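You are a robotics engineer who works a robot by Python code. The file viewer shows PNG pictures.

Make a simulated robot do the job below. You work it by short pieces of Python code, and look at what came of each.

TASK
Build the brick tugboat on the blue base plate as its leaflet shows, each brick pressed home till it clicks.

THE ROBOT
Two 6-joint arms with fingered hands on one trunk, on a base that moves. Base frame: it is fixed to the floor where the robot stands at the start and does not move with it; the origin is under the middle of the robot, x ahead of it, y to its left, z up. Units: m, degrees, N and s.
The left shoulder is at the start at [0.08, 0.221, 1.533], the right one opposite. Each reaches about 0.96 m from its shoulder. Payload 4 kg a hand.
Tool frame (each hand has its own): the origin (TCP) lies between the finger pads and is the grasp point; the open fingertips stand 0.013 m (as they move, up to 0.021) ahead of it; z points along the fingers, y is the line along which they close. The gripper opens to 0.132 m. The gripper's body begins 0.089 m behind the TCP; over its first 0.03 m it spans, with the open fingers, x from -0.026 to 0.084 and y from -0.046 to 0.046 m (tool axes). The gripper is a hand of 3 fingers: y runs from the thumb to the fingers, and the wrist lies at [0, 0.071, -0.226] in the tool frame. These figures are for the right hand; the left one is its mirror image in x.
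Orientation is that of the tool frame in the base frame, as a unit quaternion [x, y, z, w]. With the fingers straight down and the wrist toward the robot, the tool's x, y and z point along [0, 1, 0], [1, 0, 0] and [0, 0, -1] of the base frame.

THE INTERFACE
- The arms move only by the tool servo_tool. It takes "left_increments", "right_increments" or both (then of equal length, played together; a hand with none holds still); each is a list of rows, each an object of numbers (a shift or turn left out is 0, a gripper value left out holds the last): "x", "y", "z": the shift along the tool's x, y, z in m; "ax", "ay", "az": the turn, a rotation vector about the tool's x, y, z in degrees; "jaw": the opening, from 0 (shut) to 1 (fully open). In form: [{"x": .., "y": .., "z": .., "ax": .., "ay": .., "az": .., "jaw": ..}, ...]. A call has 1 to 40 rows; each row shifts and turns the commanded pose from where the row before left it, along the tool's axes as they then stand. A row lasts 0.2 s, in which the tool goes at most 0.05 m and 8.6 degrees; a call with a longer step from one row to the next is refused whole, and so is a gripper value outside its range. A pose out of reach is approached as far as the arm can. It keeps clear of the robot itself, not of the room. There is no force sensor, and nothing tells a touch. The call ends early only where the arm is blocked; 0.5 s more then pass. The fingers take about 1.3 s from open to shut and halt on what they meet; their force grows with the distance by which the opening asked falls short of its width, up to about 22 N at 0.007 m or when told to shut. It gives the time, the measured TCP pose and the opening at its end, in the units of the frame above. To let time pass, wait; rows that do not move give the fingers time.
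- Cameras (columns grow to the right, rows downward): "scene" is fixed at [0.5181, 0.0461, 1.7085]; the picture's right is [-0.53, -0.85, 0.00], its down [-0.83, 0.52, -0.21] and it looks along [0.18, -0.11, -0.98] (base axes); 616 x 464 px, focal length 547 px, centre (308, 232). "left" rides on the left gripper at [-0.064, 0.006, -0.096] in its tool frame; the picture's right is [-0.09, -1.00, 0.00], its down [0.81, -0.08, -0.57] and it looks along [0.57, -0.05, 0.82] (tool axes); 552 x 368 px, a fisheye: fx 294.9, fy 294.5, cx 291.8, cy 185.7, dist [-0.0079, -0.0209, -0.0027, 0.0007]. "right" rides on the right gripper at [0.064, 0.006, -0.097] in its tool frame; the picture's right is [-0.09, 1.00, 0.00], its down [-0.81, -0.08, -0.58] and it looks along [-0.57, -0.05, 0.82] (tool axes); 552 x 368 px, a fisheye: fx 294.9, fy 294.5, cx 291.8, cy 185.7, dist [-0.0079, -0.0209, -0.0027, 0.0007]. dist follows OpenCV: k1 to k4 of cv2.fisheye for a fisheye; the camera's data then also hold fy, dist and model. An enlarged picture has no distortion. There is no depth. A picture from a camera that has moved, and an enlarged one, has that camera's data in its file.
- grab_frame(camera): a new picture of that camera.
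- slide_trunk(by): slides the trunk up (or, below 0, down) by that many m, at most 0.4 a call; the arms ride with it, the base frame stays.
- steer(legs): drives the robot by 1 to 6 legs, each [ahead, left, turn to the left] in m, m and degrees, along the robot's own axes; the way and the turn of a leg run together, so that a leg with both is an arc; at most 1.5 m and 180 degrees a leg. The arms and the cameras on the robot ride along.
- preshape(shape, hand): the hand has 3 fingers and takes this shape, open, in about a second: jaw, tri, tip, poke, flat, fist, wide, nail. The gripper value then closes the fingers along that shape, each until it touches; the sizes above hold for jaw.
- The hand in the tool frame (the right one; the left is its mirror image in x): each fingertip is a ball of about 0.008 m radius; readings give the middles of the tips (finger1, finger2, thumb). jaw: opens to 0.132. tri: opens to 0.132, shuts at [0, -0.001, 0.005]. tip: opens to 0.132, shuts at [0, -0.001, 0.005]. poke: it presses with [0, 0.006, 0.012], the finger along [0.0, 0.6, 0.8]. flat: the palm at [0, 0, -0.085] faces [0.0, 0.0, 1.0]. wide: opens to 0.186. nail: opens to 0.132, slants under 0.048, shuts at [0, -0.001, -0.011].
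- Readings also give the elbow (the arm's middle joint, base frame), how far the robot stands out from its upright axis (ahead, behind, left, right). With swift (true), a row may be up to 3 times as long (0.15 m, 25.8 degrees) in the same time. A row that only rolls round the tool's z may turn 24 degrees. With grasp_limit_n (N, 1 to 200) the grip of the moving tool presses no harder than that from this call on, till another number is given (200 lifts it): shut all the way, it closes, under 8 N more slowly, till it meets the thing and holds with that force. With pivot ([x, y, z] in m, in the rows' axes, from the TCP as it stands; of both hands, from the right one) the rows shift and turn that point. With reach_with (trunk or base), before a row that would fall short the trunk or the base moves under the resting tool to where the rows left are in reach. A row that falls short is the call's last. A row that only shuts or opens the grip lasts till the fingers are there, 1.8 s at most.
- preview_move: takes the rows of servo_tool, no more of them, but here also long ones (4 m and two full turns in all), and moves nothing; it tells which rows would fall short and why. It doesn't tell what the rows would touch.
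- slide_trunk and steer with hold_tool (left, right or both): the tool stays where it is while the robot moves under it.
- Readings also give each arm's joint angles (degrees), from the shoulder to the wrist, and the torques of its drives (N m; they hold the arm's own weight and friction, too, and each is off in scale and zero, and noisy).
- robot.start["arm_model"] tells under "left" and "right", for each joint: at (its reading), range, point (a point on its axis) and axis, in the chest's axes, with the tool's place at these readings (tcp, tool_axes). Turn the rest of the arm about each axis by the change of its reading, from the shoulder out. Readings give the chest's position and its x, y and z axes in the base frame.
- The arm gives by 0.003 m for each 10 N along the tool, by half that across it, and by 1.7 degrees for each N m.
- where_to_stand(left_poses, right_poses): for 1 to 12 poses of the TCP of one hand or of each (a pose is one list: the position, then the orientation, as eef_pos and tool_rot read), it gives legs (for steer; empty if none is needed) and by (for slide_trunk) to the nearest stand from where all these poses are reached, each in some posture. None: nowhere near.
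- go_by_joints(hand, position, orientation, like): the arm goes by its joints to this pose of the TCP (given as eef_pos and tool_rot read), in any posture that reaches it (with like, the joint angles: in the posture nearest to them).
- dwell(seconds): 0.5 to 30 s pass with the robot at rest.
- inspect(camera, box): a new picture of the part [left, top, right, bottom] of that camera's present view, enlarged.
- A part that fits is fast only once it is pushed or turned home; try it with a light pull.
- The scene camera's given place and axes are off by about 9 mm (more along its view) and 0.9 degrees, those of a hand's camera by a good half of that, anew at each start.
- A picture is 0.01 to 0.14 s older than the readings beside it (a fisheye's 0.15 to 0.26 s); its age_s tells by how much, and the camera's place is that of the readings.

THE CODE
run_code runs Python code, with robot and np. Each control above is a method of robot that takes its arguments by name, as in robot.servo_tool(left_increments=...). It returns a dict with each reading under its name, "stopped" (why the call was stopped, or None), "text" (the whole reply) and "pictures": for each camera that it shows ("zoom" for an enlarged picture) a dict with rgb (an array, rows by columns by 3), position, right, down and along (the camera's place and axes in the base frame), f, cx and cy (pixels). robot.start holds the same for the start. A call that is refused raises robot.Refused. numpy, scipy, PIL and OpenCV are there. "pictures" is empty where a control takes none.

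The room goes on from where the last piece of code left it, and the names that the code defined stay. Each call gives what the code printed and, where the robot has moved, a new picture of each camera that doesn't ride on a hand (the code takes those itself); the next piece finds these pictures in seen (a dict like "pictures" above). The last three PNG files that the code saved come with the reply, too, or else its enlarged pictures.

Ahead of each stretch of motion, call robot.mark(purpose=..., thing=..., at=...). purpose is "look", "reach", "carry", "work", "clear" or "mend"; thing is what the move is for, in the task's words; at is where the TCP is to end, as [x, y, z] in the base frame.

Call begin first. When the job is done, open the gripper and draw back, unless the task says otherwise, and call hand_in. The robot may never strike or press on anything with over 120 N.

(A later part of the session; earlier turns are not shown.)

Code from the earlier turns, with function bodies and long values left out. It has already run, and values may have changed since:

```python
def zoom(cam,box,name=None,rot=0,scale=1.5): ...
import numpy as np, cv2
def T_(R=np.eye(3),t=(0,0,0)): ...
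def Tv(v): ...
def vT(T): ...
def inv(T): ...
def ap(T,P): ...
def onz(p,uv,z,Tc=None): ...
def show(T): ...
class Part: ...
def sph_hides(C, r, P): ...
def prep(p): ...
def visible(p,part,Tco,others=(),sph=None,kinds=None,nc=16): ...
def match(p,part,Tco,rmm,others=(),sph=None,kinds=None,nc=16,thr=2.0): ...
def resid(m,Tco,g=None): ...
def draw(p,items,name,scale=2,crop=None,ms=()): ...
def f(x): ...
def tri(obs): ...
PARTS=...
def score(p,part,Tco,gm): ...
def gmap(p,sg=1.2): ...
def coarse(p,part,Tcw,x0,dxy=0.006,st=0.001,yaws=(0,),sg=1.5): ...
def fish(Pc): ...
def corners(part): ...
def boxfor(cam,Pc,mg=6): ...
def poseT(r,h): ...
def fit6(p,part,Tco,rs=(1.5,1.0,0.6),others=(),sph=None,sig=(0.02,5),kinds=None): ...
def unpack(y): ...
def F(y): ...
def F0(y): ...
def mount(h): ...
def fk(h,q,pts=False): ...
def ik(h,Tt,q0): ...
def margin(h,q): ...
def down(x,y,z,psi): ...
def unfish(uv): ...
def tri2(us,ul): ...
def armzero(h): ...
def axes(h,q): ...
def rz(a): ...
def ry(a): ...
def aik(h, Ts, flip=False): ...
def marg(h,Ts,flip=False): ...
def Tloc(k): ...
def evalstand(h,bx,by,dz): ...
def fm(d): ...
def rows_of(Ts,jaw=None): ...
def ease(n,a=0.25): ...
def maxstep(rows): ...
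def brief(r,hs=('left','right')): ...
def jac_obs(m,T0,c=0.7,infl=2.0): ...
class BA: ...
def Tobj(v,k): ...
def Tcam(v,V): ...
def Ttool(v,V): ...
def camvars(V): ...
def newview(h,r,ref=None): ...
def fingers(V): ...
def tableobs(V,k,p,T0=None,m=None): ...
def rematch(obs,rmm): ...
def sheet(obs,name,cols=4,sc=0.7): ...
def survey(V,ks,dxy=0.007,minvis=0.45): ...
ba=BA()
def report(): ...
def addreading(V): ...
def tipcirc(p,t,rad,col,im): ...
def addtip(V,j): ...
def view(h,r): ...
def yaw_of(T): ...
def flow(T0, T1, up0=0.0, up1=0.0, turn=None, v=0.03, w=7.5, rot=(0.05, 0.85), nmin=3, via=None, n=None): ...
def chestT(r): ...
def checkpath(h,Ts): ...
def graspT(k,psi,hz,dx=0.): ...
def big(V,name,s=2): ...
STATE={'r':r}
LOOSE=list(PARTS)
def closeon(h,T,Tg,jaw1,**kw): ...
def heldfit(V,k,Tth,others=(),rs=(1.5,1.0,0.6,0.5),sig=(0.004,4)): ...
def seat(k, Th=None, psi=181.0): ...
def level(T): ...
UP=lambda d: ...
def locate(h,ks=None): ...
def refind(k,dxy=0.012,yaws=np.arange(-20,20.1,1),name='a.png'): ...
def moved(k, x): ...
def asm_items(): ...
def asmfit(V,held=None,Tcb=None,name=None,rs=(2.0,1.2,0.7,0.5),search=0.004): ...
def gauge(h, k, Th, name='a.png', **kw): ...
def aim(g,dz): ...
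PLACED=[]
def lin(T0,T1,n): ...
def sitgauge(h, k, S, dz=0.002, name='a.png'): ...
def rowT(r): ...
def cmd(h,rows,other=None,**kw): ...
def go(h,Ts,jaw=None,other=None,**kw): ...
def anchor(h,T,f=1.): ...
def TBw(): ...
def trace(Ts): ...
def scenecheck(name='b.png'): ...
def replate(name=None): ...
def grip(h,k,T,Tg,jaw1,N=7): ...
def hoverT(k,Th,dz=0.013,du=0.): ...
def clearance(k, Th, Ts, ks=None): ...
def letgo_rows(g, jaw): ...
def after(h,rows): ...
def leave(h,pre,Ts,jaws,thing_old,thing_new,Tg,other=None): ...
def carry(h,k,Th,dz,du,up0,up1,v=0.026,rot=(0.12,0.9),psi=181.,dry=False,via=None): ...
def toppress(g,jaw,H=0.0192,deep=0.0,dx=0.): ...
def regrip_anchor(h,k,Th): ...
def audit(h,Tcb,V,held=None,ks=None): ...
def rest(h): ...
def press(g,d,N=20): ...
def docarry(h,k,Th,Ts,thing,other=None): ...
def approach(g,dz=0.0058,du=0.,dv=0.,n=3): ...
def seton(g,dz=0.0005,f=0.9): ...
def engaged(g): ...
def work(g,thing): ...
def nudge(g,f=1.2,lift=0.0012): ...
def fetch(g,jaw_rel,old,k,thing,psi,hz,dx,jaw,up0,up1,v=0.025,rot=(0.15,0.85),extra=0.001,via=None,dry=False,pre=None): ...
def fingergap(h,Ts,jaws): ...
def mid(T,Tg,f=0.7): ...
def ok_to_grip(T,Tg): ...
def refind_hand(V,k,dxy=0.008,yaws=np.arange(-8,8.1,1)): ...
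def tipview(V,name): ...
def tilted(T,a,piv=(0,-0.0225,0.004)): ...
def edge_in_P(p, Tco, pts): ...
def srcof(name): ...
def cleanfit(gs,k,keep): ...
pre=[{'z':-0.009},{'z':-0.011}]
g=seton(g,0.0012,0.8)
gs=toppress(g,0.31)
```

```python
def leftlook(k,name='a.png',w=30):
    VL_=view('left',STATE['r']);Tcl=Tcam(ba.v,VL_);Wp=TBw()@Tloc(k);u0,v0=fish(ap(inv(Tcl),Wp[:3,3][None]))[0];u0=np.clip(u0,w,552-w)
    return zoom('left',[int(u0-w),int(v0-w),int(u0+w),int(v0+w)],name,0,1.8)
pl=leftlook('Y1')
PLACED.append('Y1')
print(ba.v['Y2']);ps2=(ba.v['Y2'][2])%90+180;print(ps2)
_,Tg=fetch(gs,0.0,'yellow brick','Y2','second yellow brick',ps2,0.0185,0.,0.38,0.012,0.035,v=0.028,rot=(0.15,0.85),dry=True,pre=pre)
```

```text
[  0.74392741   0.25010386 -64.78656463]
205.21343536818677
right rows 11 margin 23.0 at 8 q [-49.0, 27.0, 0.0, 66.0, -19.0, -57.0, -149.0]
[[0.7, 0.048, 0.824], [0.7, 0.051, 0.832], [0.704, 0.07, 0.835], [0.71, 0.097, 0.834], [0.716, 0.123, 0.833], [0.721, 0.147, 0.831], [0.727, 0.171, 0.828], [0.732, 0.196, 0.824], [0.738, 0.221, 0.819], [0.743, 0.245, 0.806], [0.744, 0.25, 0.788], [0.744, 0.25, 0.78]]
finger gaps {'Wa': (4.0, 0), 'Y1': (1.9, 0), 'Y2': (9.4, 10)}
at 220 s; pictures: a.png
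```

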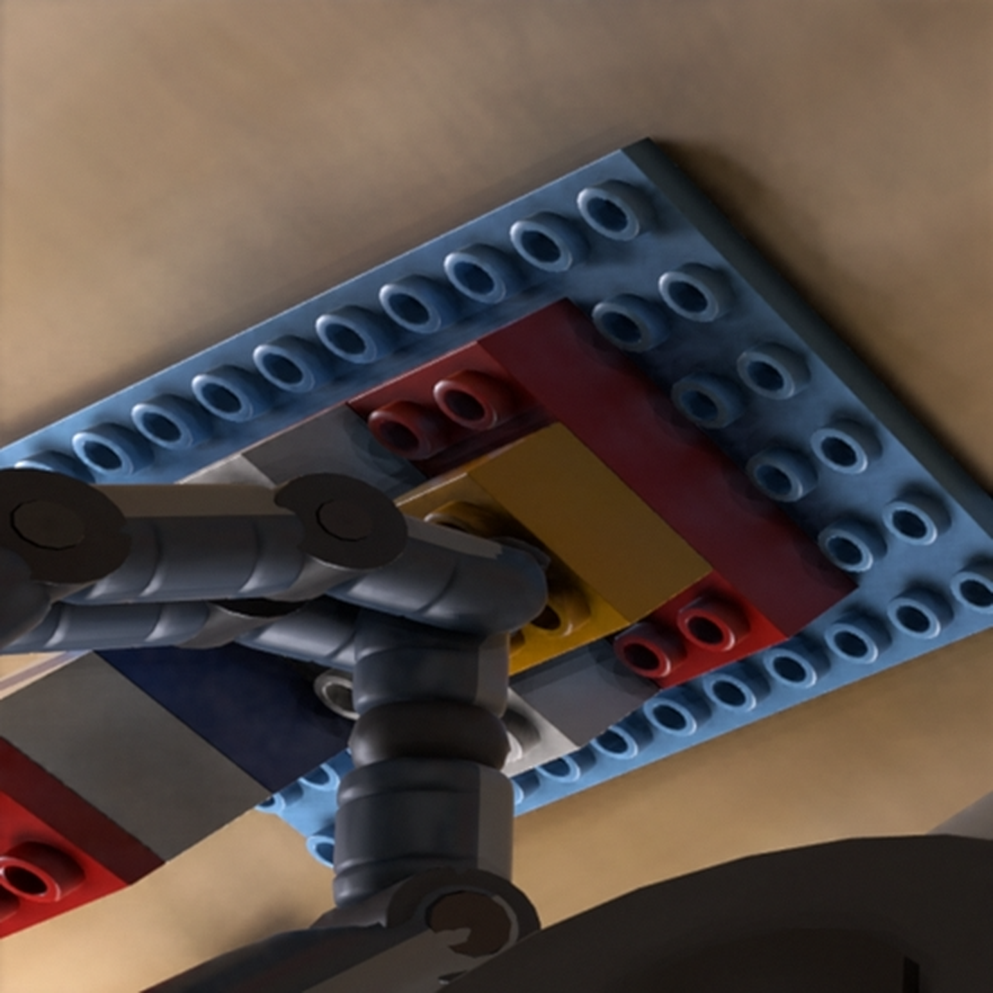

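```python
Tq=after('right',pre);Tsq=flow(Tq,UP(0.001)@Tg,0.012,0.035,v=0.028,rot=(0.15,0.85))
pv=robot.preview_move(right_increments=pre+rows_of(Tsq))['text'];print(pv[:300])
if pv.startswith('every row'):
    TR,Tg=fetch(gs,0.0,'yellow brick','Y2','second yellow brick',ps2,0.0185,0.,0.38,0.012,0.035,v=0.028,rot=(0.15,0.85),pre=pre)
    print(ok_to_grip(TR,Tg),show(inv(TR)@Tobj(ba.v,'Y2')))
```

```text
every row is in reach
right fingertips at the last pose, as now bent (base frame): [[0.747, 0.239, 0.777], [0.736, 0.26, 0.777], [0.744, 0.251, 0.779]]
right rows 11 margin 23.0 at 8 q [-49.0, 27.0, 0.0, 66.0, -19.0, -57.0, -149.0]
[[0.7, 0.048, 0.824], [0.7, 0.051, 0.832], [0.704, 0.07, 0.835], [0.71, 0.097, 0.834], [0.716, 0.123, 0.833], [0.721, 0.147, 0.831], [0.727, 0.171, 0.828], [0.732, 0.196, 0.824], [0.738, 0.221, 0.819], [0.743, 0.245, 0.806], [0.744, 0.25, 0.788], [0.744, 0.25, 0.78]]
finger gaps {'Wa': (4.0, 0), 'Y1': (1.9, 0), 'Y2': (9.4, 10)}
t 221.4 stopped None chest [0.2445, 0.0017, 1.3823] base [0.2449, 0.0015, -0.1]
right [0.6977, 0.048, 0.8252] [0.718, -0.696, -0.003, 0.0] w 0.0002 q [-41.1, 3.8, 0.0, 99.3, -25.0, -71.8, -139.6] tq [-0.48, 8.79, -0.62, 7.32, -0.39, 0.2, 0.12]
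t 224.3 stopped None chest [0.2447, 0.0008, 1.3824] base [0.2448, 0.0014, -0.1]
right [0.7412, 0.2485, 0.7797] [0.846, -0.533, 0.002, -0.001] w 0.05 q [-51.4, 31.2, 0.0, 52.6, -22.1, -48.5, -144.8] tq [-0.12, 16.99, -0.32, 7.09, -0.29, 0.32, 0.13]
tool xyz 740.97 250.26 778.96 mm  rpy -179.62 -0.07 -64.46 psi -154.46 sd [0.07 0.02 0.11 0.08 0.08 0.07] ['Y2']
   lag (tool axes, mm/deg) [-1.4   2.61  0.62  0.38  0.07 -0.32]
off goal xyz -1.40 2.61 -0.38 mm  rpy 0.38 0.07 -0.32
[[0.0123, 0.0331, 0.0049], [-0.0115, 0.0331, 0.0056], [0.0, -0.0339, 0.0043]]
True xyz 1.39 -2.48 18.90 mm  rpy 179.62 -0.07 0.32
at 225 s; pictures: scene, a.png
```

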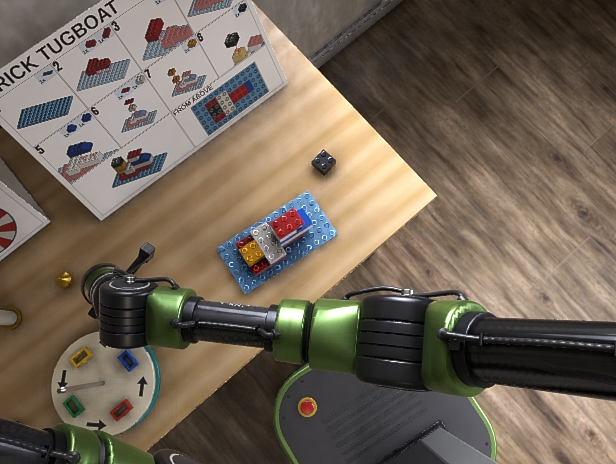

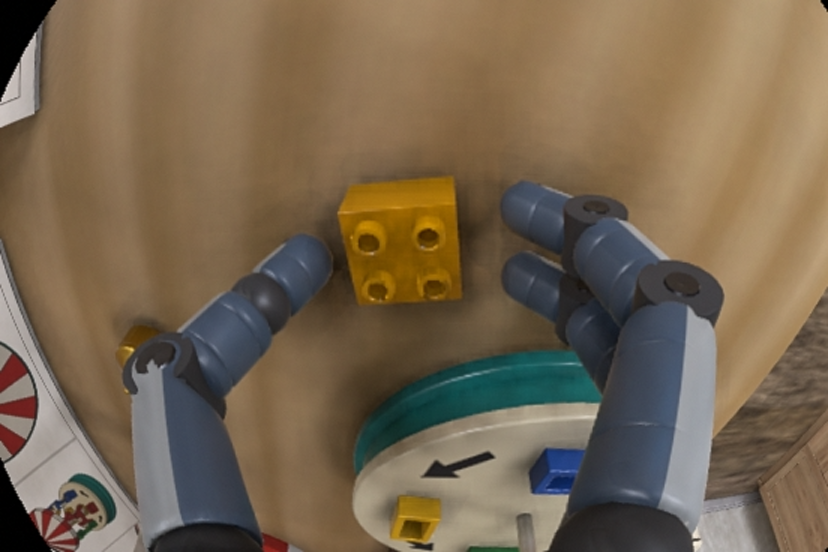

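```python
def grip2(h,k,T,Tg,jaw1,N=6):
    r=cmd(h,rows_of([T,Tg],[jaw1])+[{'jaw':0.0}],grasp_limit_n=N);r=rest(h);print(r[h+'_fingertips'])
    T0=Tobj(ba.v,k);LOOSE.remove(k);V=view(h,r);out=[]
    for dy in(0.,0.0007):
        Tq=inv(Tg)@T0;Tq[1,3]=dy if dy else Tq[1,3]
        Tq,p,Tco,m=heldfit(V,k,Tq,rs=(2.5,1.5,1.0,0.6,0.5));out.append((np.median(abs(resid(m,Tco))),Tq,p,Tco))
    _,Th,p,Tco=min(out,key=lambda o:o[0]);draw(p,[(PARTS[k],Tco)],'a.png',1.5);print((ap(inv(Th),np.array(r[h+'_fingertips']))*1000).round(1));return Th
Th=grip2('right','Y2',TR,mid(TR,Tg,0.85),0.31,6);regrip_anchor('right','Y2',Th);replate()
Ts_=carry('right','Y2',Th,0.013,0.,0.04,0.025,v=0.028,rot=(0.1,0.85));trace(Ts_);fingergap('right',Ts_,[0.22]*len(Ts_))
```

```text
t 226.3 stopped None chest [0.2447, 0.0009, 1.3824] base [0.2448, 0.0014, -0.1]
right [0.7444, 0.2488, 0.7788] [0.843, -0.537, 0.002, 0.0] w 0.0294 q [-51.1, 31.8, 0.0, 51.4, -22.4, -48.1, -144.2] tq [-0.11, 17.67, -0.58, 7.28, -0.22, 0.22, 0.07]
[[0.0125, 0.0234, 0.0063], [-0.0116, 0.0234, 0.0051], [0.0001, -0.0219, 0.0039]]
in hand xyz -0.89 -1.28 18.45 mm  rpy -178.42 0.18 -0.35 res 1.20 n 127 sd [0.1  0.18 0.15 0.44 0.14 0.23]
in hand xyz -0.72 0.81 18.08 mm  rpy -179.01 -0.19 -0.72 res 0.27 n 168 sd [0.09 0.09 0.12 0.22 0.13 0.13]
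[[ 12.9 -22.6  12.2]
 [-11.2 -22.2  13.3]
 [  1.1  22.9  13.8]]
plate was [ 6.99600e-01  6.00000e-04 -8.88101e+01] now [ 7.00500e-01  9.00000e-04 -8.90749e+01] res 0.22
right rows 12 margin 24.6 at 3 q [-50.0, 28.0, 0.0, 65.0, -20.0, -58.0, -147.0]
least gap 9.0 mm to Y1 at row 9
[[0.744, 0.25, 0.779], [0.744, 0.25, 0.787], [0.744, 0.248, 0.804], [0.74, 0.23, 0.822], [0.735, 0.207, 0.832], [0.73, 0.183, 0.839], [0.725, 0.159, 0.844], [0.72, 0.135, 0.849], [0.714, 0.111, 0.853], [0.709, 0.085, 0.856], [0.703, 0.059, 0.856], [0.701, 0.049, 0.844], [0.701, 0.048, 0.836]]
finger gaps {}
at 227 s; pictures: scene, a.png
```

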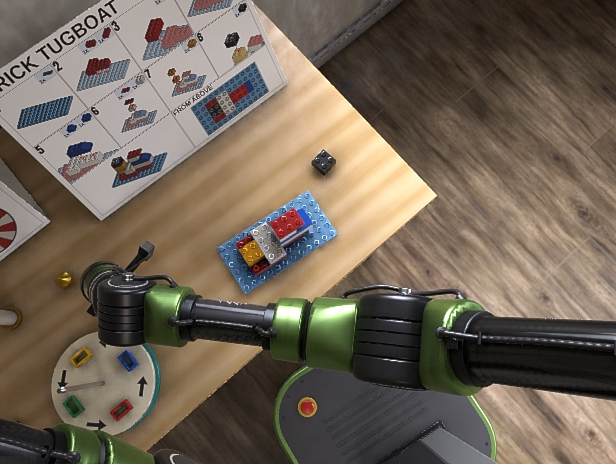

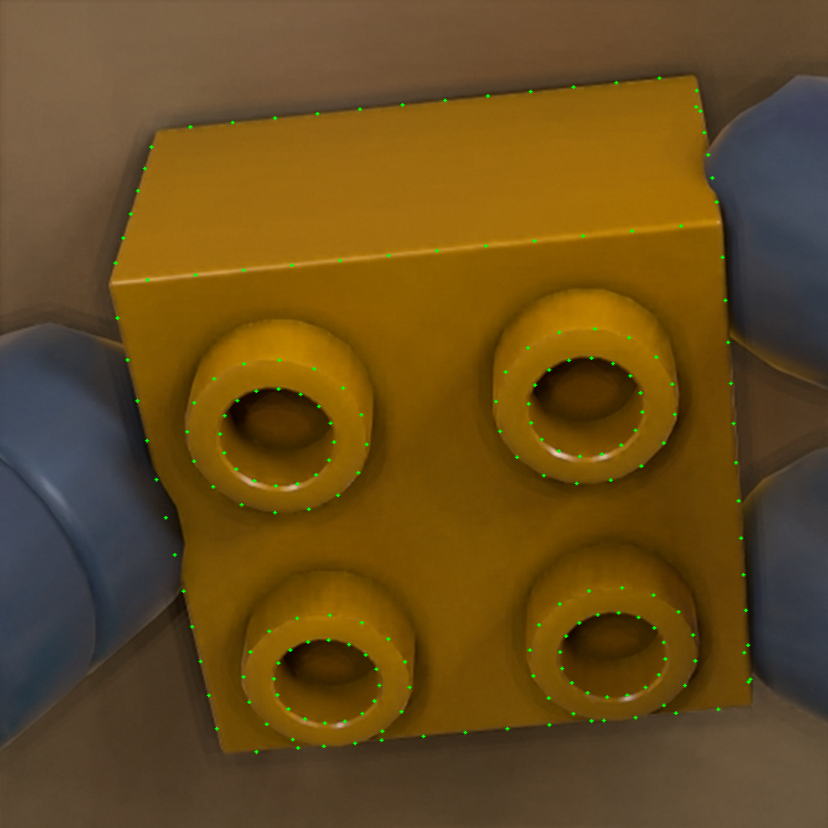

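```python
g=docarry('right','Y2',Th,Ts_,'second yellow brick')
if g and np.linalg.norm(g['E'][:2,3])<0.005 and g['E'][2,3]>0.009:
    e_=g['E'][:2,3];g=approach(g,0.0060,0.2*e_[0],0.25*e_[1])
```

```text
t 229.5 stopped None chest [0.2464, 0.0018, 1.3834] base [0.2448, 0.0014, -0.1]
right [0.7001, 0.0485, 0.8375] [0.709, -0.705, -0.004, 0.007] w 0.0283 q [-41.2, 4.8, 0.0, 100.2, -25.5, -75.0, -139.3] tq [-0.56, 9.74, -0.51, 6.82, -0.39, 0.29, 0.11]
in hand xyz -0.58 0.70 18.07 mm  rpy -179.38 0.26 -0.89 res 0.28 n 165 sd [0.09 0.09 0.12 0.23 0.13 0.13]
asm res 0.31 n 2041 | plate in world xyz 697.53 0.78 759.86 mm  rpy -0.02 0.04 -89.07
OFF SEAT (plate axes) xyz -0.13 -0.51 13.17 mm  rpy -0.29 -0.56 0.29 | tool z over home 31.22
   lag (tool axes, mm/deg) [-0.29  0.64 -0.15  0.08  0.11 -0.12]
t 230.7 stopped None chest [0.2462, 0.0016, 1.3834] base [0.2448, 0.0014, -0.1]
right [0.6994, 0.0476, 0.8287] [-0.706, 0.708, 0.005, -0.004] w 0.0283 q [-41.1, 4.6, 0.0, 99.2, -25.7, -73.7, -138.1] tq [0.56, 9.47, 0.29, 7.3, -0.33, 0.33, 0.13]
in hand xyz -0.59 0.68 18.12 mm  rpy -179.35 0.28 -0.86 res 0.27 n 165 sd [0.09 0.09 0.12 0.23 0.12 0.14]
asm res 0.28 n 1890 | plate in world xyz 699.41 0.53 760.16 mm  rpy 0.04 -0.08 -89.06
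OFF SEAT (plate axes) xyz -0.22 0.03 5.61 mm  rpy -0.08 -0.22 -0.24 | tool z over home 23.72
   lag (tool axes, mm/deg) [-0.24 -0.17  0.33 -0.11  0.19  0.22]
at 231 s; pictures: scene, a.png
```

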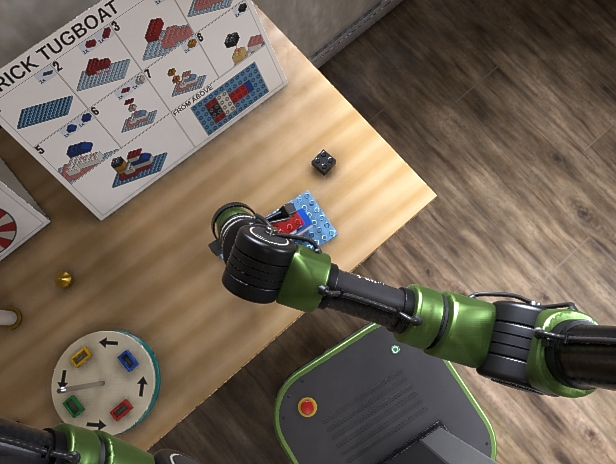

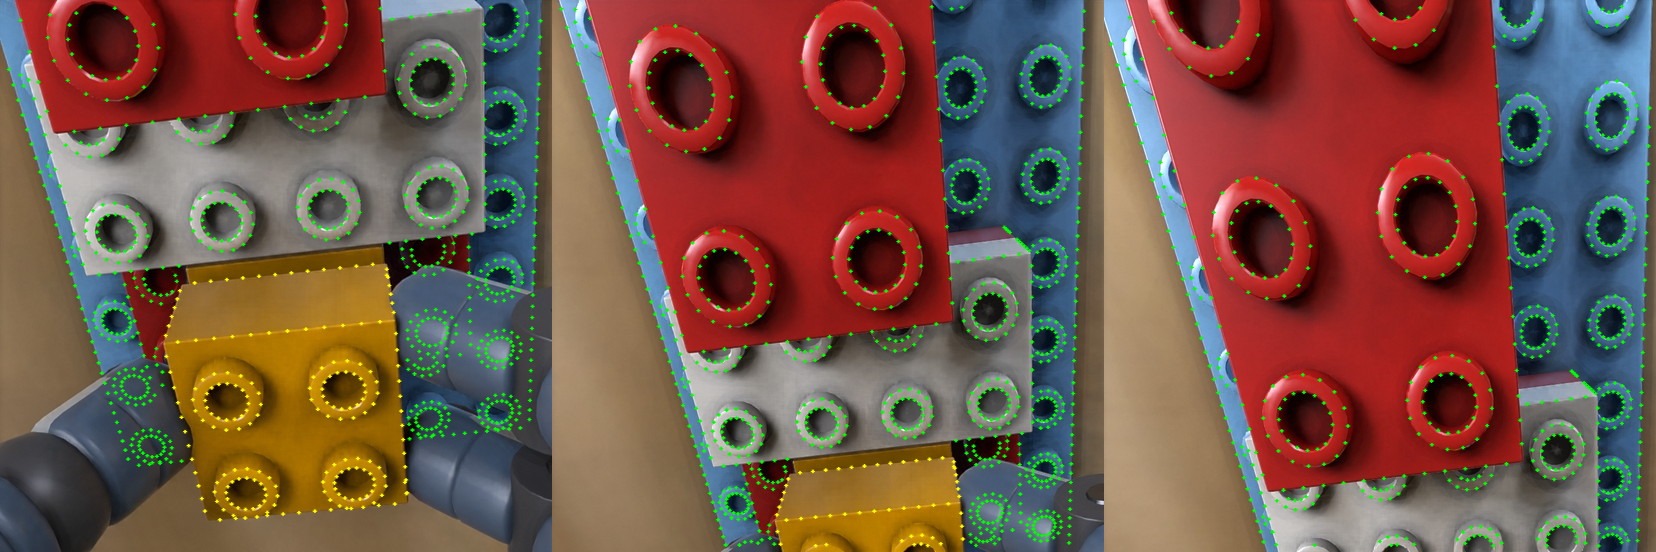

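```python
work(g,'second yellow brick');g=seton(g,0.0012,0.5);print(engaged(g))
if engaged(g):
    g=press(g,0.0135,16);audit('right',g['Tcb'],g['V'],('Y2',g['Tco']),['P','Wa'])
```

```text
t 231.8 stopped None chest [0.2461, 0.0016, 1.3835] base [0.2448, 0.0014, -0.1]
right [0.7013, 0.049, 0.8266] [0.709, -0.705, -0.006, 0.002] w 0.0283 q [-40.9, 4.4, 0.0, 99.0, -25.4, -72.7, -138.5] tq [0.22, 9.3, -0.27, 6.28, -0.2, 0.32, 0.1]
in hand xyz -0.57 0.83 17.82 mm  rpy -179.83 0.37 -0.87 res 0.31 n 165 sd [0.09 0.1  0.12 0.23 0.12 0.14]
asm res 0.30 n 1187 | plate in world xyz 699.28 2.04 760.42 mm  rpy 0.01 -0.07 -89.04
OFF SEAT (plate axes) xyz -0.40 0.99 3.89 mm  rpy -0.34 0.07 0.29 | tool z over home 21.69
False
at 232 s; pictures: scene, a.png
```

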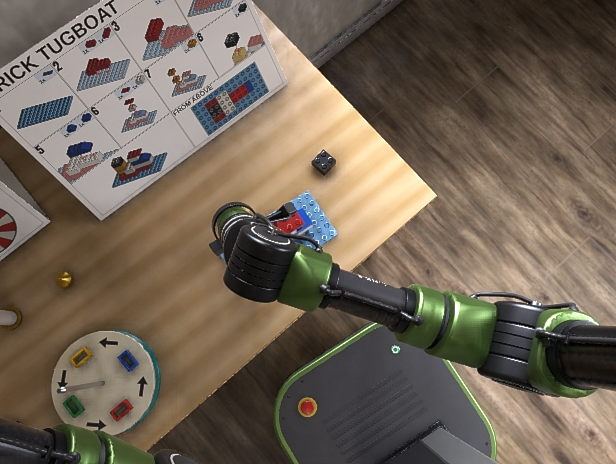

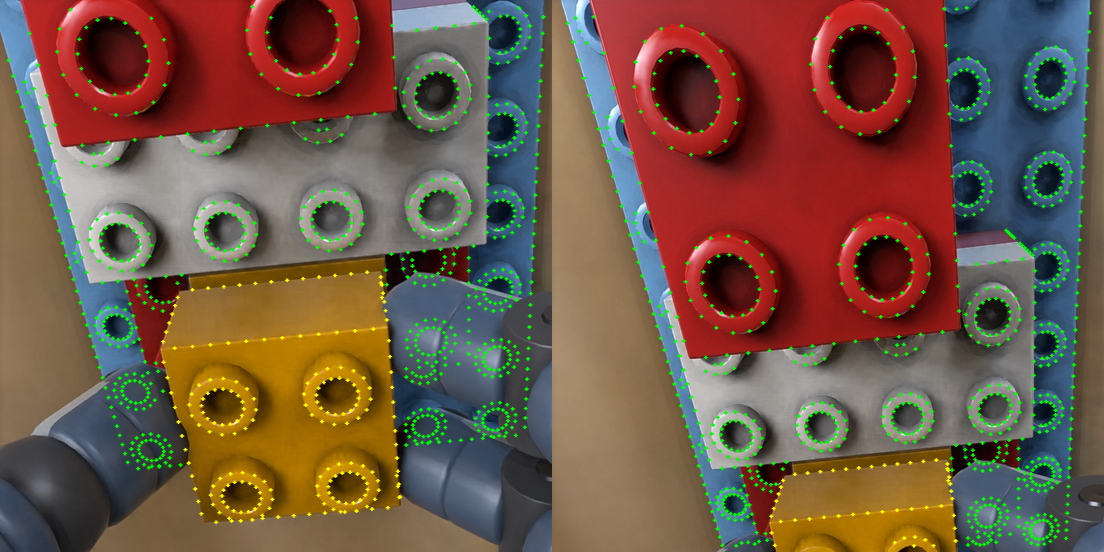

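```python
g=nudge(g,1.1,0.0018);print(engaged(g))
if engaged(g):
    g=press(g,0.0135,16);audit('right',g['Tcb'],g['V'],('Y2',g['Tco']),['P','Wa'])
```

```text
t 232.9 stopped None chest [0.2463, 0.0017, 1.3834] base [0.2448, 0.0014, -0.1]
right [0.6993, 0.0482, 0.8266] [0.709, -0.705, -0.006, 0.002] w 0.0283 q [-41.0, 4.1, 0.0, 99.3, -25.4, -72.7, -138.3] tq [-0.51, 7.95, -0.49, 7.07, -0.27, 0.16, 0.11]
in hand xyz -0.58 0.73 17.85 mm  rpy -179.44 0.29 -0.80 res 0.29 n 165 sd [0.09 0.09 0.12 0.23 0.12 0.13]
asm res 0.29 n 1787 | plate in world xyz 697.74 0.64 759.29 mm  rpy 0.12 -0.15 -88.98
OFF SEAT (plate axes) xyz -0.09 0.11 3.37 mm  rpy 0.08 0.14 0.08 | tool z over home 21.21
True
t 234.4 stopped None chest [0.2435, 0.0001, 1.3824] base [0.2448, 0.0014, -0.1]
right [0.7005, 0.0474, 0.8206] [0.709, -0.705, -0.005, -0.001] w 0.0291 q [-40.9, 4.3, 0.0, 97.8, -25.5, -71.5, -137.9] tq [-0.49, 3.12, -0.63, 0.02, 0.99, 0.46, 0.39]
[[0.0126, 0.0219, 0.005], [-0.0119, 0.0222, 0.0048], [0.0004, -0.0212, 0.0033]]
in hand xyz -0.03 1.45 15.33 mm  rpy -179.75 0.65 -0.80 res 0.31 n 141 sd [0.19 0.12 0.2  0.25 0.19 0.15]
asm res 0.29 n 1666 | plate in world xyz 697.99 0.26 760.19 mm  rpy -0.04 -0.03 -88.91
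OFF SEAT (plate axes) xyz 0.01 0.08 -0.04 mm  rpy -0.09 -0.10 0.14 | tool z over home 15.28
corner studs over home (mm) [-0.04 -0.07 -0.02 -0.04]
P corner studs over home (mm) [ 0.03 -0.01  0.05  0.01] n 161 res 0.20
Wa corner studs over home (mm) [0.12 0.13 0.05 0.07] n 210 res 0.29
at 235 s; pictures: scene, a.png
```

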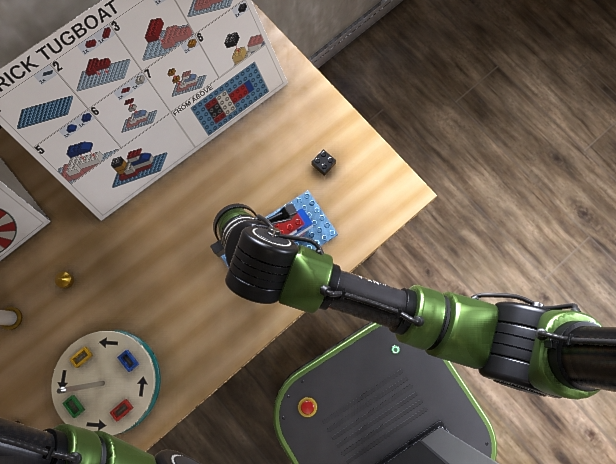

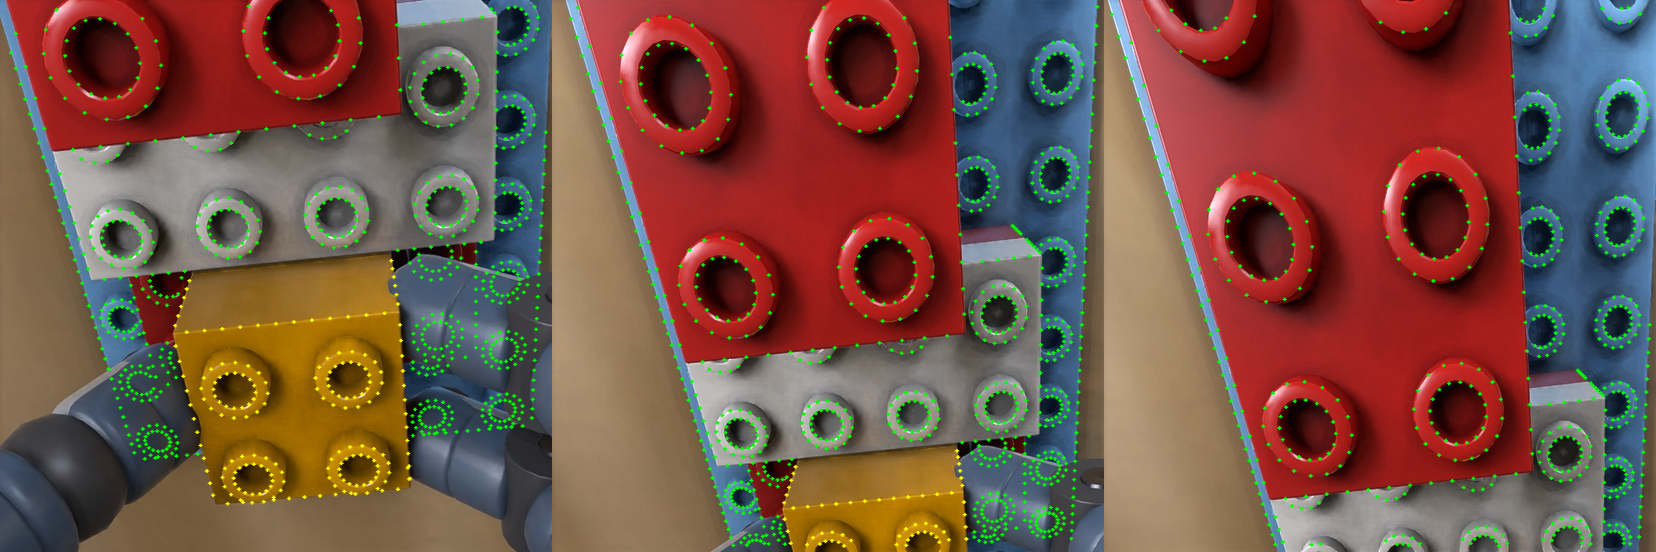

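```python
PLACED.append('Y2');print(ba.v['K'])
for ps3 in (ba.v['K'][2]%90+180,ba.v['K'][2]%90+90):
    print(ps3)
    _,Tg=fetch(g,0.36,'second yellow brick','K','black brick',ps3,0.0185,0.,0.38,0.05,0.04,v=0.028,rot=(0.2,0.88),dry=True,via=[(0.735,-0.02,0.895),(0.77,-0.11,0.865)])
```

```text
[  0.77758811  -0.14479894 -74.73482742]
195.2651725821781
unload 11.0 mm
right rows 15 margin -5.7 at 10 q [-14.0, 3.0, 0.0, 106.0, -1.0, -69.0, -178.0]
[[0.7, 0.048, 0.822], [0.7, 0.048, 0.829], [0.7, 0.048, 0.843], [0.701, 0.045, 0.864], [0.709, 0.03, 0.883], [0.721, 0.007, 0.889], [0.732, -0.017, 0.889], [0.742, -0.041, 0.885], [0.752, -0.064, 0.879], [0.76, -0.087, 0.871], [0.768, -0.109, 0.86], [0.774, -0.129, 0.844], [0.777, -0.142, 0.821], [0.778, -0.145, 0.8], [0.778, -0.145, 0.786], [0.778, -0.145, 0.78]]
finger gaps {'Wa': (3.1, 0), 'Y2': (7.8, 0), 'K': (9.4, 14)}
105.26517258217811
unload 11.0 mm
right rows 17 margin 15.7 at 14 q [-19.0, 13.0, 0.0, 88.0, -41.0, -99.0, -95.0]
[[0.7, 0.048, 0.822], [0.7, 0.048, 0.83], [0.7, 0.048, 0.845], [0.701, 0.044, 0.867], [0.711, 0.026, 0.885], [0.722, 0.005, 0.889], [0.731, -0.014, 0.889], [0.738, -0.032, 0.887], [0.746, -0.049, 0.884], [0.752, -0.065, 0.879], [0.758, -0.081, 0.873], [0.764, -0.097, 0.866], [0.77, -0.114, 0.857], [0.774, -0.129, 0.843], [0.777, -0.141, 0.824], [0.778, -0.145, 0.802], [0.778, -0.145, 0.787], [0.778, -0.145, 0.78]]
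finger gaps {'Wa': (3.1, 0), 'Y2': (7.8, 0), 'K': (9.4, 16)}
at 235 s; pictures: none, as the robot has not moved
```

```python
TR,Tg=fetch(g,0.36,'second yellow brick','K','black brick',ps3,0.0185,0.,0.38,0.05,0.04,v=0.028,rot=(0.2,0.88),via=[(0.735,-0.02,0.895),(0.77,-0.11,0.865)])
print(ok_to_grip(TR,Tg),show(inv(TR)@Tobj(ba.v,'K')))
```

```text
unload 11.0 mm
right rows 17 margin 15.7 at 14 q [-19.0, 13.0, 0.0, 88.0, -41.0, -99.0, -95.0]
[[0.7, 0.048, 0.822], [0.7, 0.048, 0.83], [0.7, 0.048, 0.845], [0.701, 0.044, 0.867], [0.711, 0.026, 0.885], [0.722, 0.005, 0.889], [0.731, -0.014, 0.889], [0.738, -0.032, 0.887], [0.746, -0.049, 0.884], [0.752, -0.065, 0.879], [0.758, -0.081, 0.873], [0.764, -0.097, 0.866], [0.77, -0.114, 0.857], [0.774, -0.129, 0.843], [0.777, -0.141, 0.824], [0.778, -0.145, 0.802], [0.778, -0.145, 0.787], [0.778, -0.145, 0.78]]
finger gaps {'Wa': (3.1, 0), 'Y2': (7.8, 0), 'K': (9.4, 16)}
t 236.4 stopped None chest [0.2438, 0.0004, 1.3822] base [0.2448, 0.0015, -0.1]
right [0.6996, 0.0463, 0.8229] [0.709, -0.705, -0.006, 0.001] w 0.0478 q [-40.9, 4.1, 0.0, 98.7, -25.4, -72.3, -138.2] tq [0.36, 10.85, -0.04, 7.09, -0.29, 0.17, -0.03]
t 240.4 stopped None chest [0.2443, 0.0001, 1.3822] base [0.2448, 0.0014, -0.1]
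right [0.7794, -0.1459, 0.7799] [-0.134, 0.991, 0.003, -0.002] w 0.0499 q [-18.2, 12.3, 0.0, 81.2, -39.8, -94.5, -90.3] tq [0.5, 11.51, -0.38, 7.13, -0.5, -0.12, 0.01]
tool xyz 779.61 -145.08 780.07 mm  rpy 179.77 -0.22 -164.56 psi 105.44 sd [0.08 0.02 0.12 0.09 0.08 0.07] ['K']
   lag (tool axes, mm/deg) [-1.88 -0.8  -0.49 -0.23  0.22 -0.18]
off goal xyz -1.88 -0.80 -1.49 mm  rpy -0.23 0.22 -0.18
[[0.012, 0.0328, 0.0052], [-0.0121, 0.0327, 0.0049], [0.0001, -0.0346, 0.0038]]
True xyz 1.80 0.73 20.00 mm  rpy -179.78 0.23 -89.82
at 241 s; pictures: scene, a.png
```

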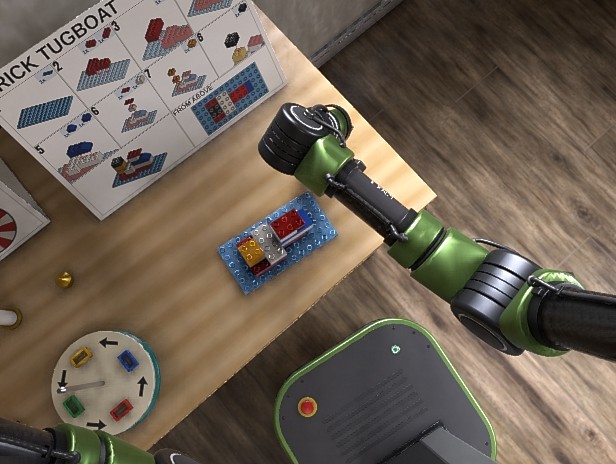

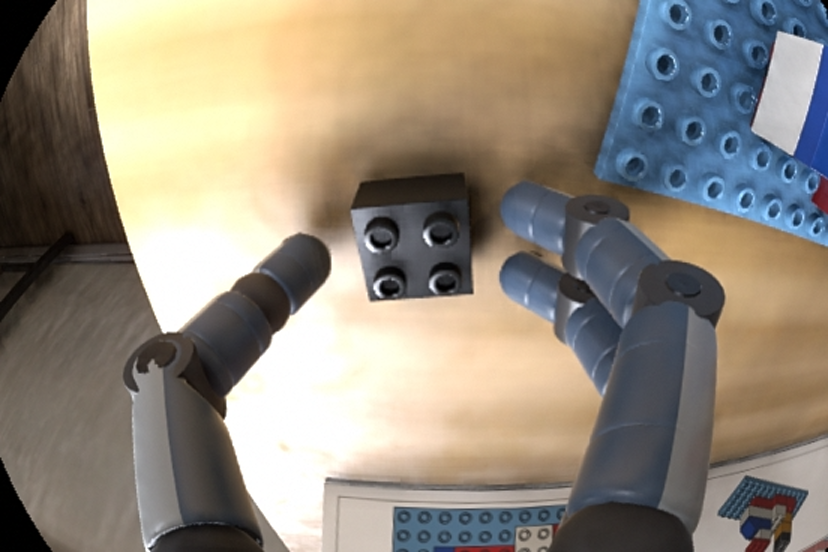

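```python
Tg2=Tg@T_(t=(0,-0.0007,0))
Th=grip2('right','K',TR,mid(TR,Tg2,0.8),0.31,6);regrip_anchor('right','K',Th);replate()
Ts_=carry('right','K',Th,0.013,0.,0.05,0.025,v=0.028,rot=(0.1,0.85),via=[(0.765,-0.09,0.875),(0.735,0.0,0.895)]);trace(Ts_);fingergap('right',Ts_,[0.22]*len(Ts_))
print(yaw_of(Ts_[-1]));clearance('K',Th,Ts_[2:-2])
```

```text
t 242.3 stopped None chest [0.2464, 0.001, 1.3828] base [0.2448, 0.0014, -0.1]
right [0.7791, -0.1458, 0.7791] [-0.134, 0.991, -0.001, 0.001] w 0.0296 q [-18.3, 12.0, 0.0, 81.3, -40.2, -94.1, -89.9] tq [-0.04, 11.98, -0.37, 6.77, -0.52, -0.15, 0.03]
[[0.0128, 0.0232, 0.0058], [-0.012, 0.0237, 0.0056], [-0.0002, -0.0224, 0.0038]]
in hand xyz 0.65 0.89 18.06 mm  rpy -179.78 1.63 -89.60 res 0.40 n 168 sd [0.1  0.09 0.13 0.13 0.25 0.15]
in hand xyz 0.65 0.88 18.06 mm  rpy -179.77 1.65 -89.60 res 0.37 n 168 sd [0.09 0.09 0.12 0.13 0.24 0.14]
[[-21.9 -12.3  12.9]
 [-22.5  12.5  13.1]
 [ 23.7   1.1  13.6]]
plate was [ 7.00500e-01  9.00000e-04 -8.90749e+01] now [ 6.9960e-01  6.0000e-04 -8.8712e+01] res 0.22
right rows 16 margin 17.0 at 3 q [-18.0, 12.0, 0.0, 89.0, -40.0, -98.0, -97.0]
least gap 9.0 mm to Y2 at row 13
[[0.778, -0.146, 0.779], [0.778, -0.146, 0.787], [0.778, -0.145, 0.803], [0.778, -0.143, 0.823], [0.775, -0.132, 0.844], [0.771, -0.116, 0.857], [0.767, -0.1, 0.866], [0.762, -0.083, 0.873], [0.756, -0.066, 0.879], [0.751, -0.049, 0.883], [0.744, -0.031, 0.887], [0.737, -0.012, 0.89], [0.727, 0.008, 0.891], [0.714, 0.029, 0.889], [0.702, 0.046, 0.878], [0.7, 0.049, 0.863], [0.7, 0.049, 0.855]]
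finger gaps {}
-178.31344737389756
least gap 17.7 mm to P at row 8
at 243 s; pictures: scene, a.png
```

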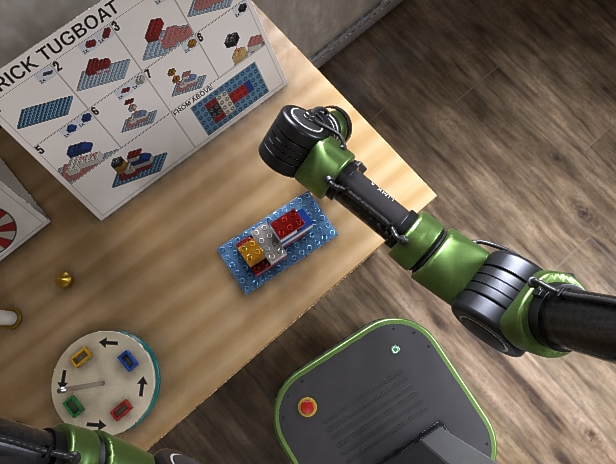

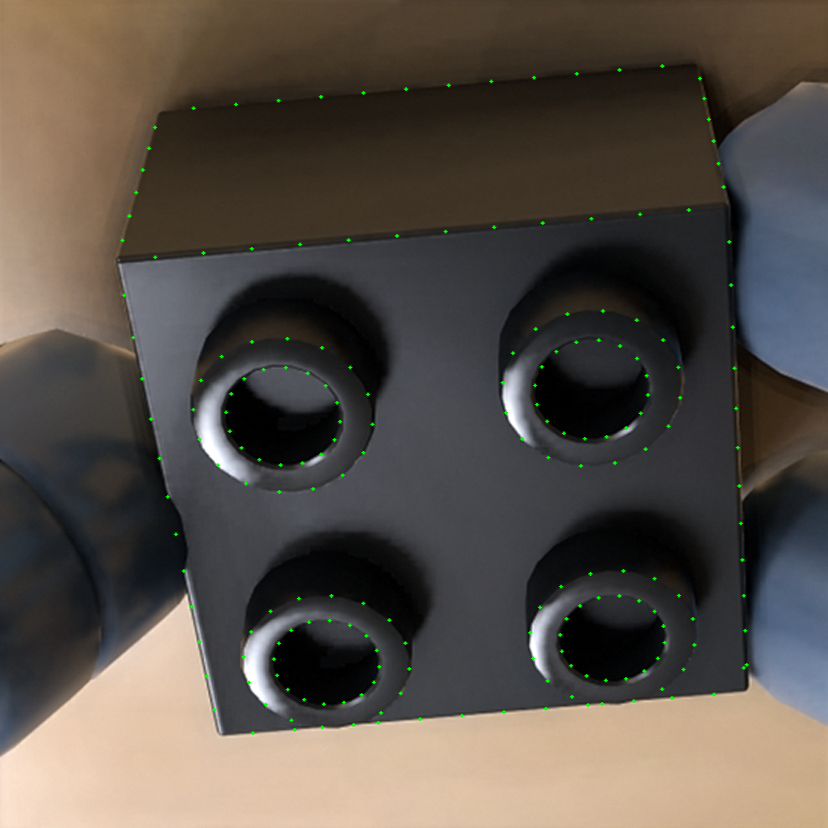

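```python
g=docarry('right','K',Th,Ts_,'black brick')
if g and np.linalg.norm(g['E'][:2,3])<0.005 and g['E'][2,3]>0.009:
    e_=g['E'][:2,3];g=approach(g,0.0058,0.2*e_[0],0.25*e_[1])
```

```text
t 246.3 stopped None chest [0.2459, 0.0012, 1.3828] base [0.2448, 0.0014, -0.1]
right [0.698, 0.0518, 0.8541] [0.717, -0.697, -0.008, 0.01] w 0.0293 q [-41.1, 5.6, 0.0, 102.5, -23.9, -77.6, -141.9] tq [0.27, 8.99, -0.48, 7.42, -0.22, 0.26, 0.14]
in hand xyz 0.90 0.52 17.89 mm  rpy 179.30 1.60 -89.61 res 0.33 n 169 sd [0.08 0.09 0.12 0.13 0.21 0.13]
asm res 0.33 n 1625 | plate in world xyz 697.73 -0.27 759.74 mm  rpy 0.06 -0.03 -88.73
OFF SEAT (plate axes) xyz -1.39 0.01 12.14 mm  rpy 0.06 -0.82 -0.07 | tool z over home 30.01
   lag (tool axes, mm/deg) [-1.62  0.35  1.02  0.1  -0.11  0.08]
t 247.5 stopped None chest [0.245, 0.0008, 1.3826] base [0.2448, 0.0014, -0.1]
right [0.699, 0.0495, 0.8489] [0.717, -0.697, -0.013, 0.007] w 0.0288 q [-40.6, 5.0, 0.0, 102.3, -23.2, -76.4, -141.7] tq [-0.2, 9.56, -0.38, 7.02, -0.18, 0.29, -0.02]
in hand xyz 0.80 0.29 17.94 mm  rpy 179.80 0.14 -89.44 res 0.32 n 169 sd [0.1  0.09 0.12 0.13 0.23 0.13]
asm res 0.32 n 1531 | plate in world xyz 698.15 1.73 759.82 mm  rpy 0.02 -0.03 -88.74
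OFF SEAT (plate axes) xyz -0.27 -0.03 6.81 mm  rpy -1.52 0.40 -0.22 | tool z over home 24.74
   lag (tool axes, mm/deg) [ 0.08  0.27 -1.06 -0.06  0.09  0.06]
at 248 s; pictures: scene, a.png
```

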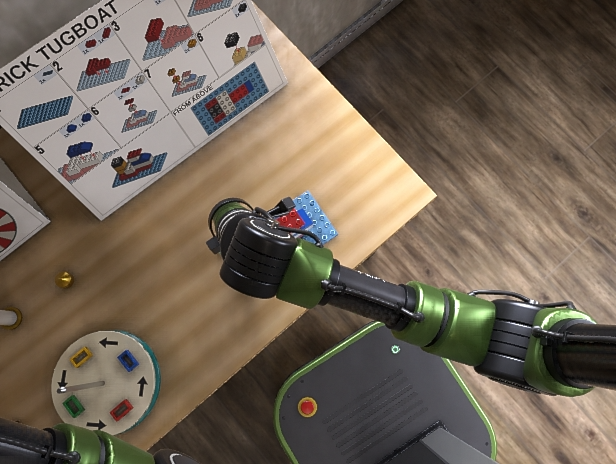

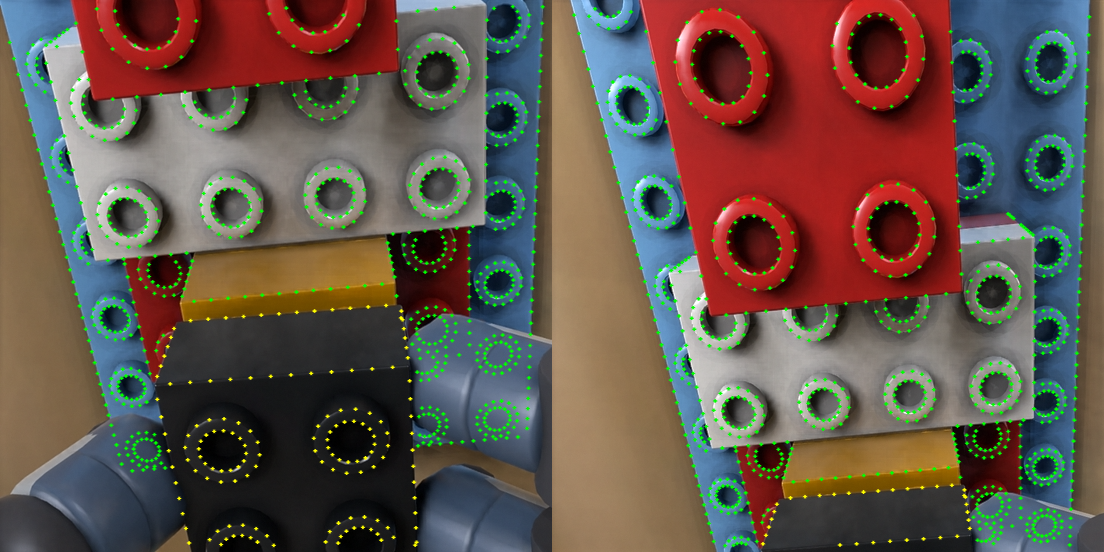

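```python
def gavg(g,n=5):
    gs_=[gauge(g['h'],g['k'],g['Th'],name=None) for _ in range(n)]
    def mean(key):
        T0=gs_[0][key];return T0@Tv(np.median([vT(inv(T0)@q[key]) for q in gs_],axis=0))
    o=dict(gs_[-1]);o['Th']=mean('Th');o['Tt']=mean('Tt');o['Tb']=o['Tt']@o['Th'];S=o['S'];o['E']=T_(o['Tb'][:3,:3]@S[:3,:3].T,o['Tb'][:3,3]-S[:3,3]);print('MEAN',show(o['Th']),'|',show(o['E']),'|',show(o['Tt']));return o
g=gavg(g);draw(g['p'],[(PARTS['K'],g['Tco'])],'a.png',1.5);None
```

```text
in hand xyz 0.76 0.27 18.04 mm  rpy 179.81 0.14 -89.44 res 0.31 n 169 sd [0.09 0.09 0.12 0.13 0.23 0.13]
asm res 0.32 n 1533 | plate in world xyz 698.15 1.73 759.82 mm  rpy 0.01 -0.03 -88.74
OFF SEAT (plate axes) xyz -0.31 -0.01 6.71 mm  rpy -1.52 0.41 -0.21 | tool z over home 24.74
in hand xyz 0.75 0.26 18.05 mm  rpy 179.79 0.14 -89.44 res 0.31 n 169 sd [0.09 0.09 0.12 0.13 0.23 0.13]
asm res 0.32 n 1532 | plate in world xyz 698.15 1.73 759.82 mm  rpy 0.01 -0.03 -88.74
OFF SEAT (plate axes) xyz -0.32 -0.01 6.70 mm  rpy -1.52 0.39 -0.22 | tool z over home 24.74
in hand xyz 0.76 0.27 18.03 mm  rpy 179.81 0.14 -89.44 res 0.30 n 169 sd [0.1  0.09 0.12 0.13 0.23 0.13]
asm res 0.32 n 1533 | plate in world xyz 698.15 1.73 759.82 mm  rpy 0.01 -0.03 -88.74
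OFF SEAT (plate axes) xyz -0.31 -0.01 6.72 mm  rpy -1.52 0.41 -0.22 | tool z over home 24.74
in hand xyz 0.76 0.26 18.03 mm  rpy 179.81 0.15 -89.44 res 0.31 n 169 sd [0.09 0.09 0.12 0.13 0.23 0.13]
asm res 0.31 n 1532 | plate in world xyz 698.15 1.73 759.82 mm  rpy 0.01 -0.03 -88.74
OFF SEAT (plate axes) xyz -0.31 -0.01 6.71 mm  rpy -1.51 0.41 -0.22 | tool z over home 24.74
in hand xyz 0.76 0.26 18.03 mm  rpy 179.81 0.15 -89.44 res 0.31 n 169 sd [0.09 0.09 0.12 0.13 0.23 0.13]
asm res 0.32 n 1533 | plate in world xyz 698.15 1.73 759.82 mm  rpy 0.01 -0.03 -88.74
OFF SEAT (plate axes) xyz -0.31 -0.01 6.71 mm  rpy -1.51 0.41 -0.22 | tool z over home 24.74
MEAN xyz 0.76 0.26 18.03 mm  rpy 179.81 0.14 -89.44 | xyz -0.31 -0.01 6.71 mm  rpy -1.52 0.41 -0.22 | xyz -48.88 0.77 88.74 mm  rpy 178.35 0.62 0.34
at 248 s; pictures: a.png
```

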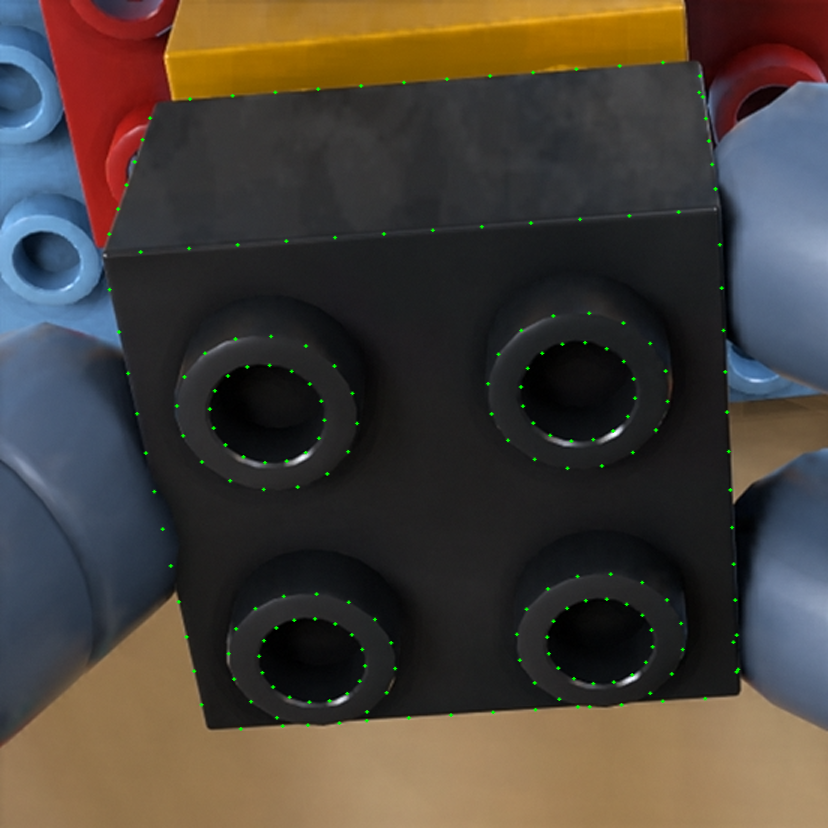

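```python
work(g,'black brick');g=seton(g,0.0014,0.8);print(engaged(g))
if engaged(g):
    g=press(g,0.0135,16);audit('right',g['Tcb'],g['V'],('K',g['Tco']),['P','Wa','Y2'])
```

```text
t 248.7 stopped None chest [0.2446, 0.0009, 1.3827] base [0.2448, 0.0014, -0.1]
right [0.6987, 0.0494, 0.8461] [0.717, -0.697, -0.002, -0.001] w 0.0293 q [-41.2, 4.3, 0.0, 102.1, -24.9, -74.8, -140.7] tq [0.36, 9.06, -0.44, 5.36, -0.29, 0.25, 0.08]
in hand xyz 0.78 0.46 17.53 mm  rpy 179.73 -0.25 -89.63 res 0.31 n 169 sd [0.09 0.09 0.12 0.13 0.23 0.13]
asm res 0.30 n 1437 | plate in world xyz 697.76 0.98 760.19 mm  rpy 0.10 0.04 -88.79
OFF SEAT (plate axes) xyz -0.17 0.18 2.89 mm  rpy -0.39 -0.09 0.02 | tool z over home 20.42
True
t 250.3 stopped None chest [0.2423, 0.0009, 1.3837] base [0.2448, 0.0014, -0.1]
right [0.7003, 0.0489, 0.8388] [0.716, -0.698, -0.002, -0.003] w 0.0294 q [-41.1, 4.3, 0.0, 100.9, -24.9, -73.6, -140.2] tq [-0.47, 1.58, -0.39, -1.46, 0.94, -0.33, 0.19]
[[0.0116, 0.022, 0.0035], [-0.0112, 0.022, 0.0043], [0.0009, -0.0209, 0.0033]]
in hand xyz 1.11 1.40 15.11 mm  rpy 179.48 -0.08 -89.66 res 0.27 n 142 sd [0.11 0.18 0.19 0.19 0.25 0.14]
asm res 0.30 n 1379 | plate in world xyz 698.38 1.08 761.27 mm  rpy 0.02 -0.03 -88.81
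OFF SEAT (plate axes) xyz -0.06 0.19 -0.37 mm  rpy -0.02 -0.13 0.01 | tool z over home 14.76
corner studs over home (mm) [-0.34 -0.38 -0.35 -0.39]
P corner studs over home (mm) [-0.06 -0.06 -0.04 -0.04] n 151 res 0.26
Wa corner studs over home (mm) [-0.11 -0.12 -0.18 -0.19] n 252 res 0.34
Y2 hidden
at 251 s; pictures: scene, a.png
```

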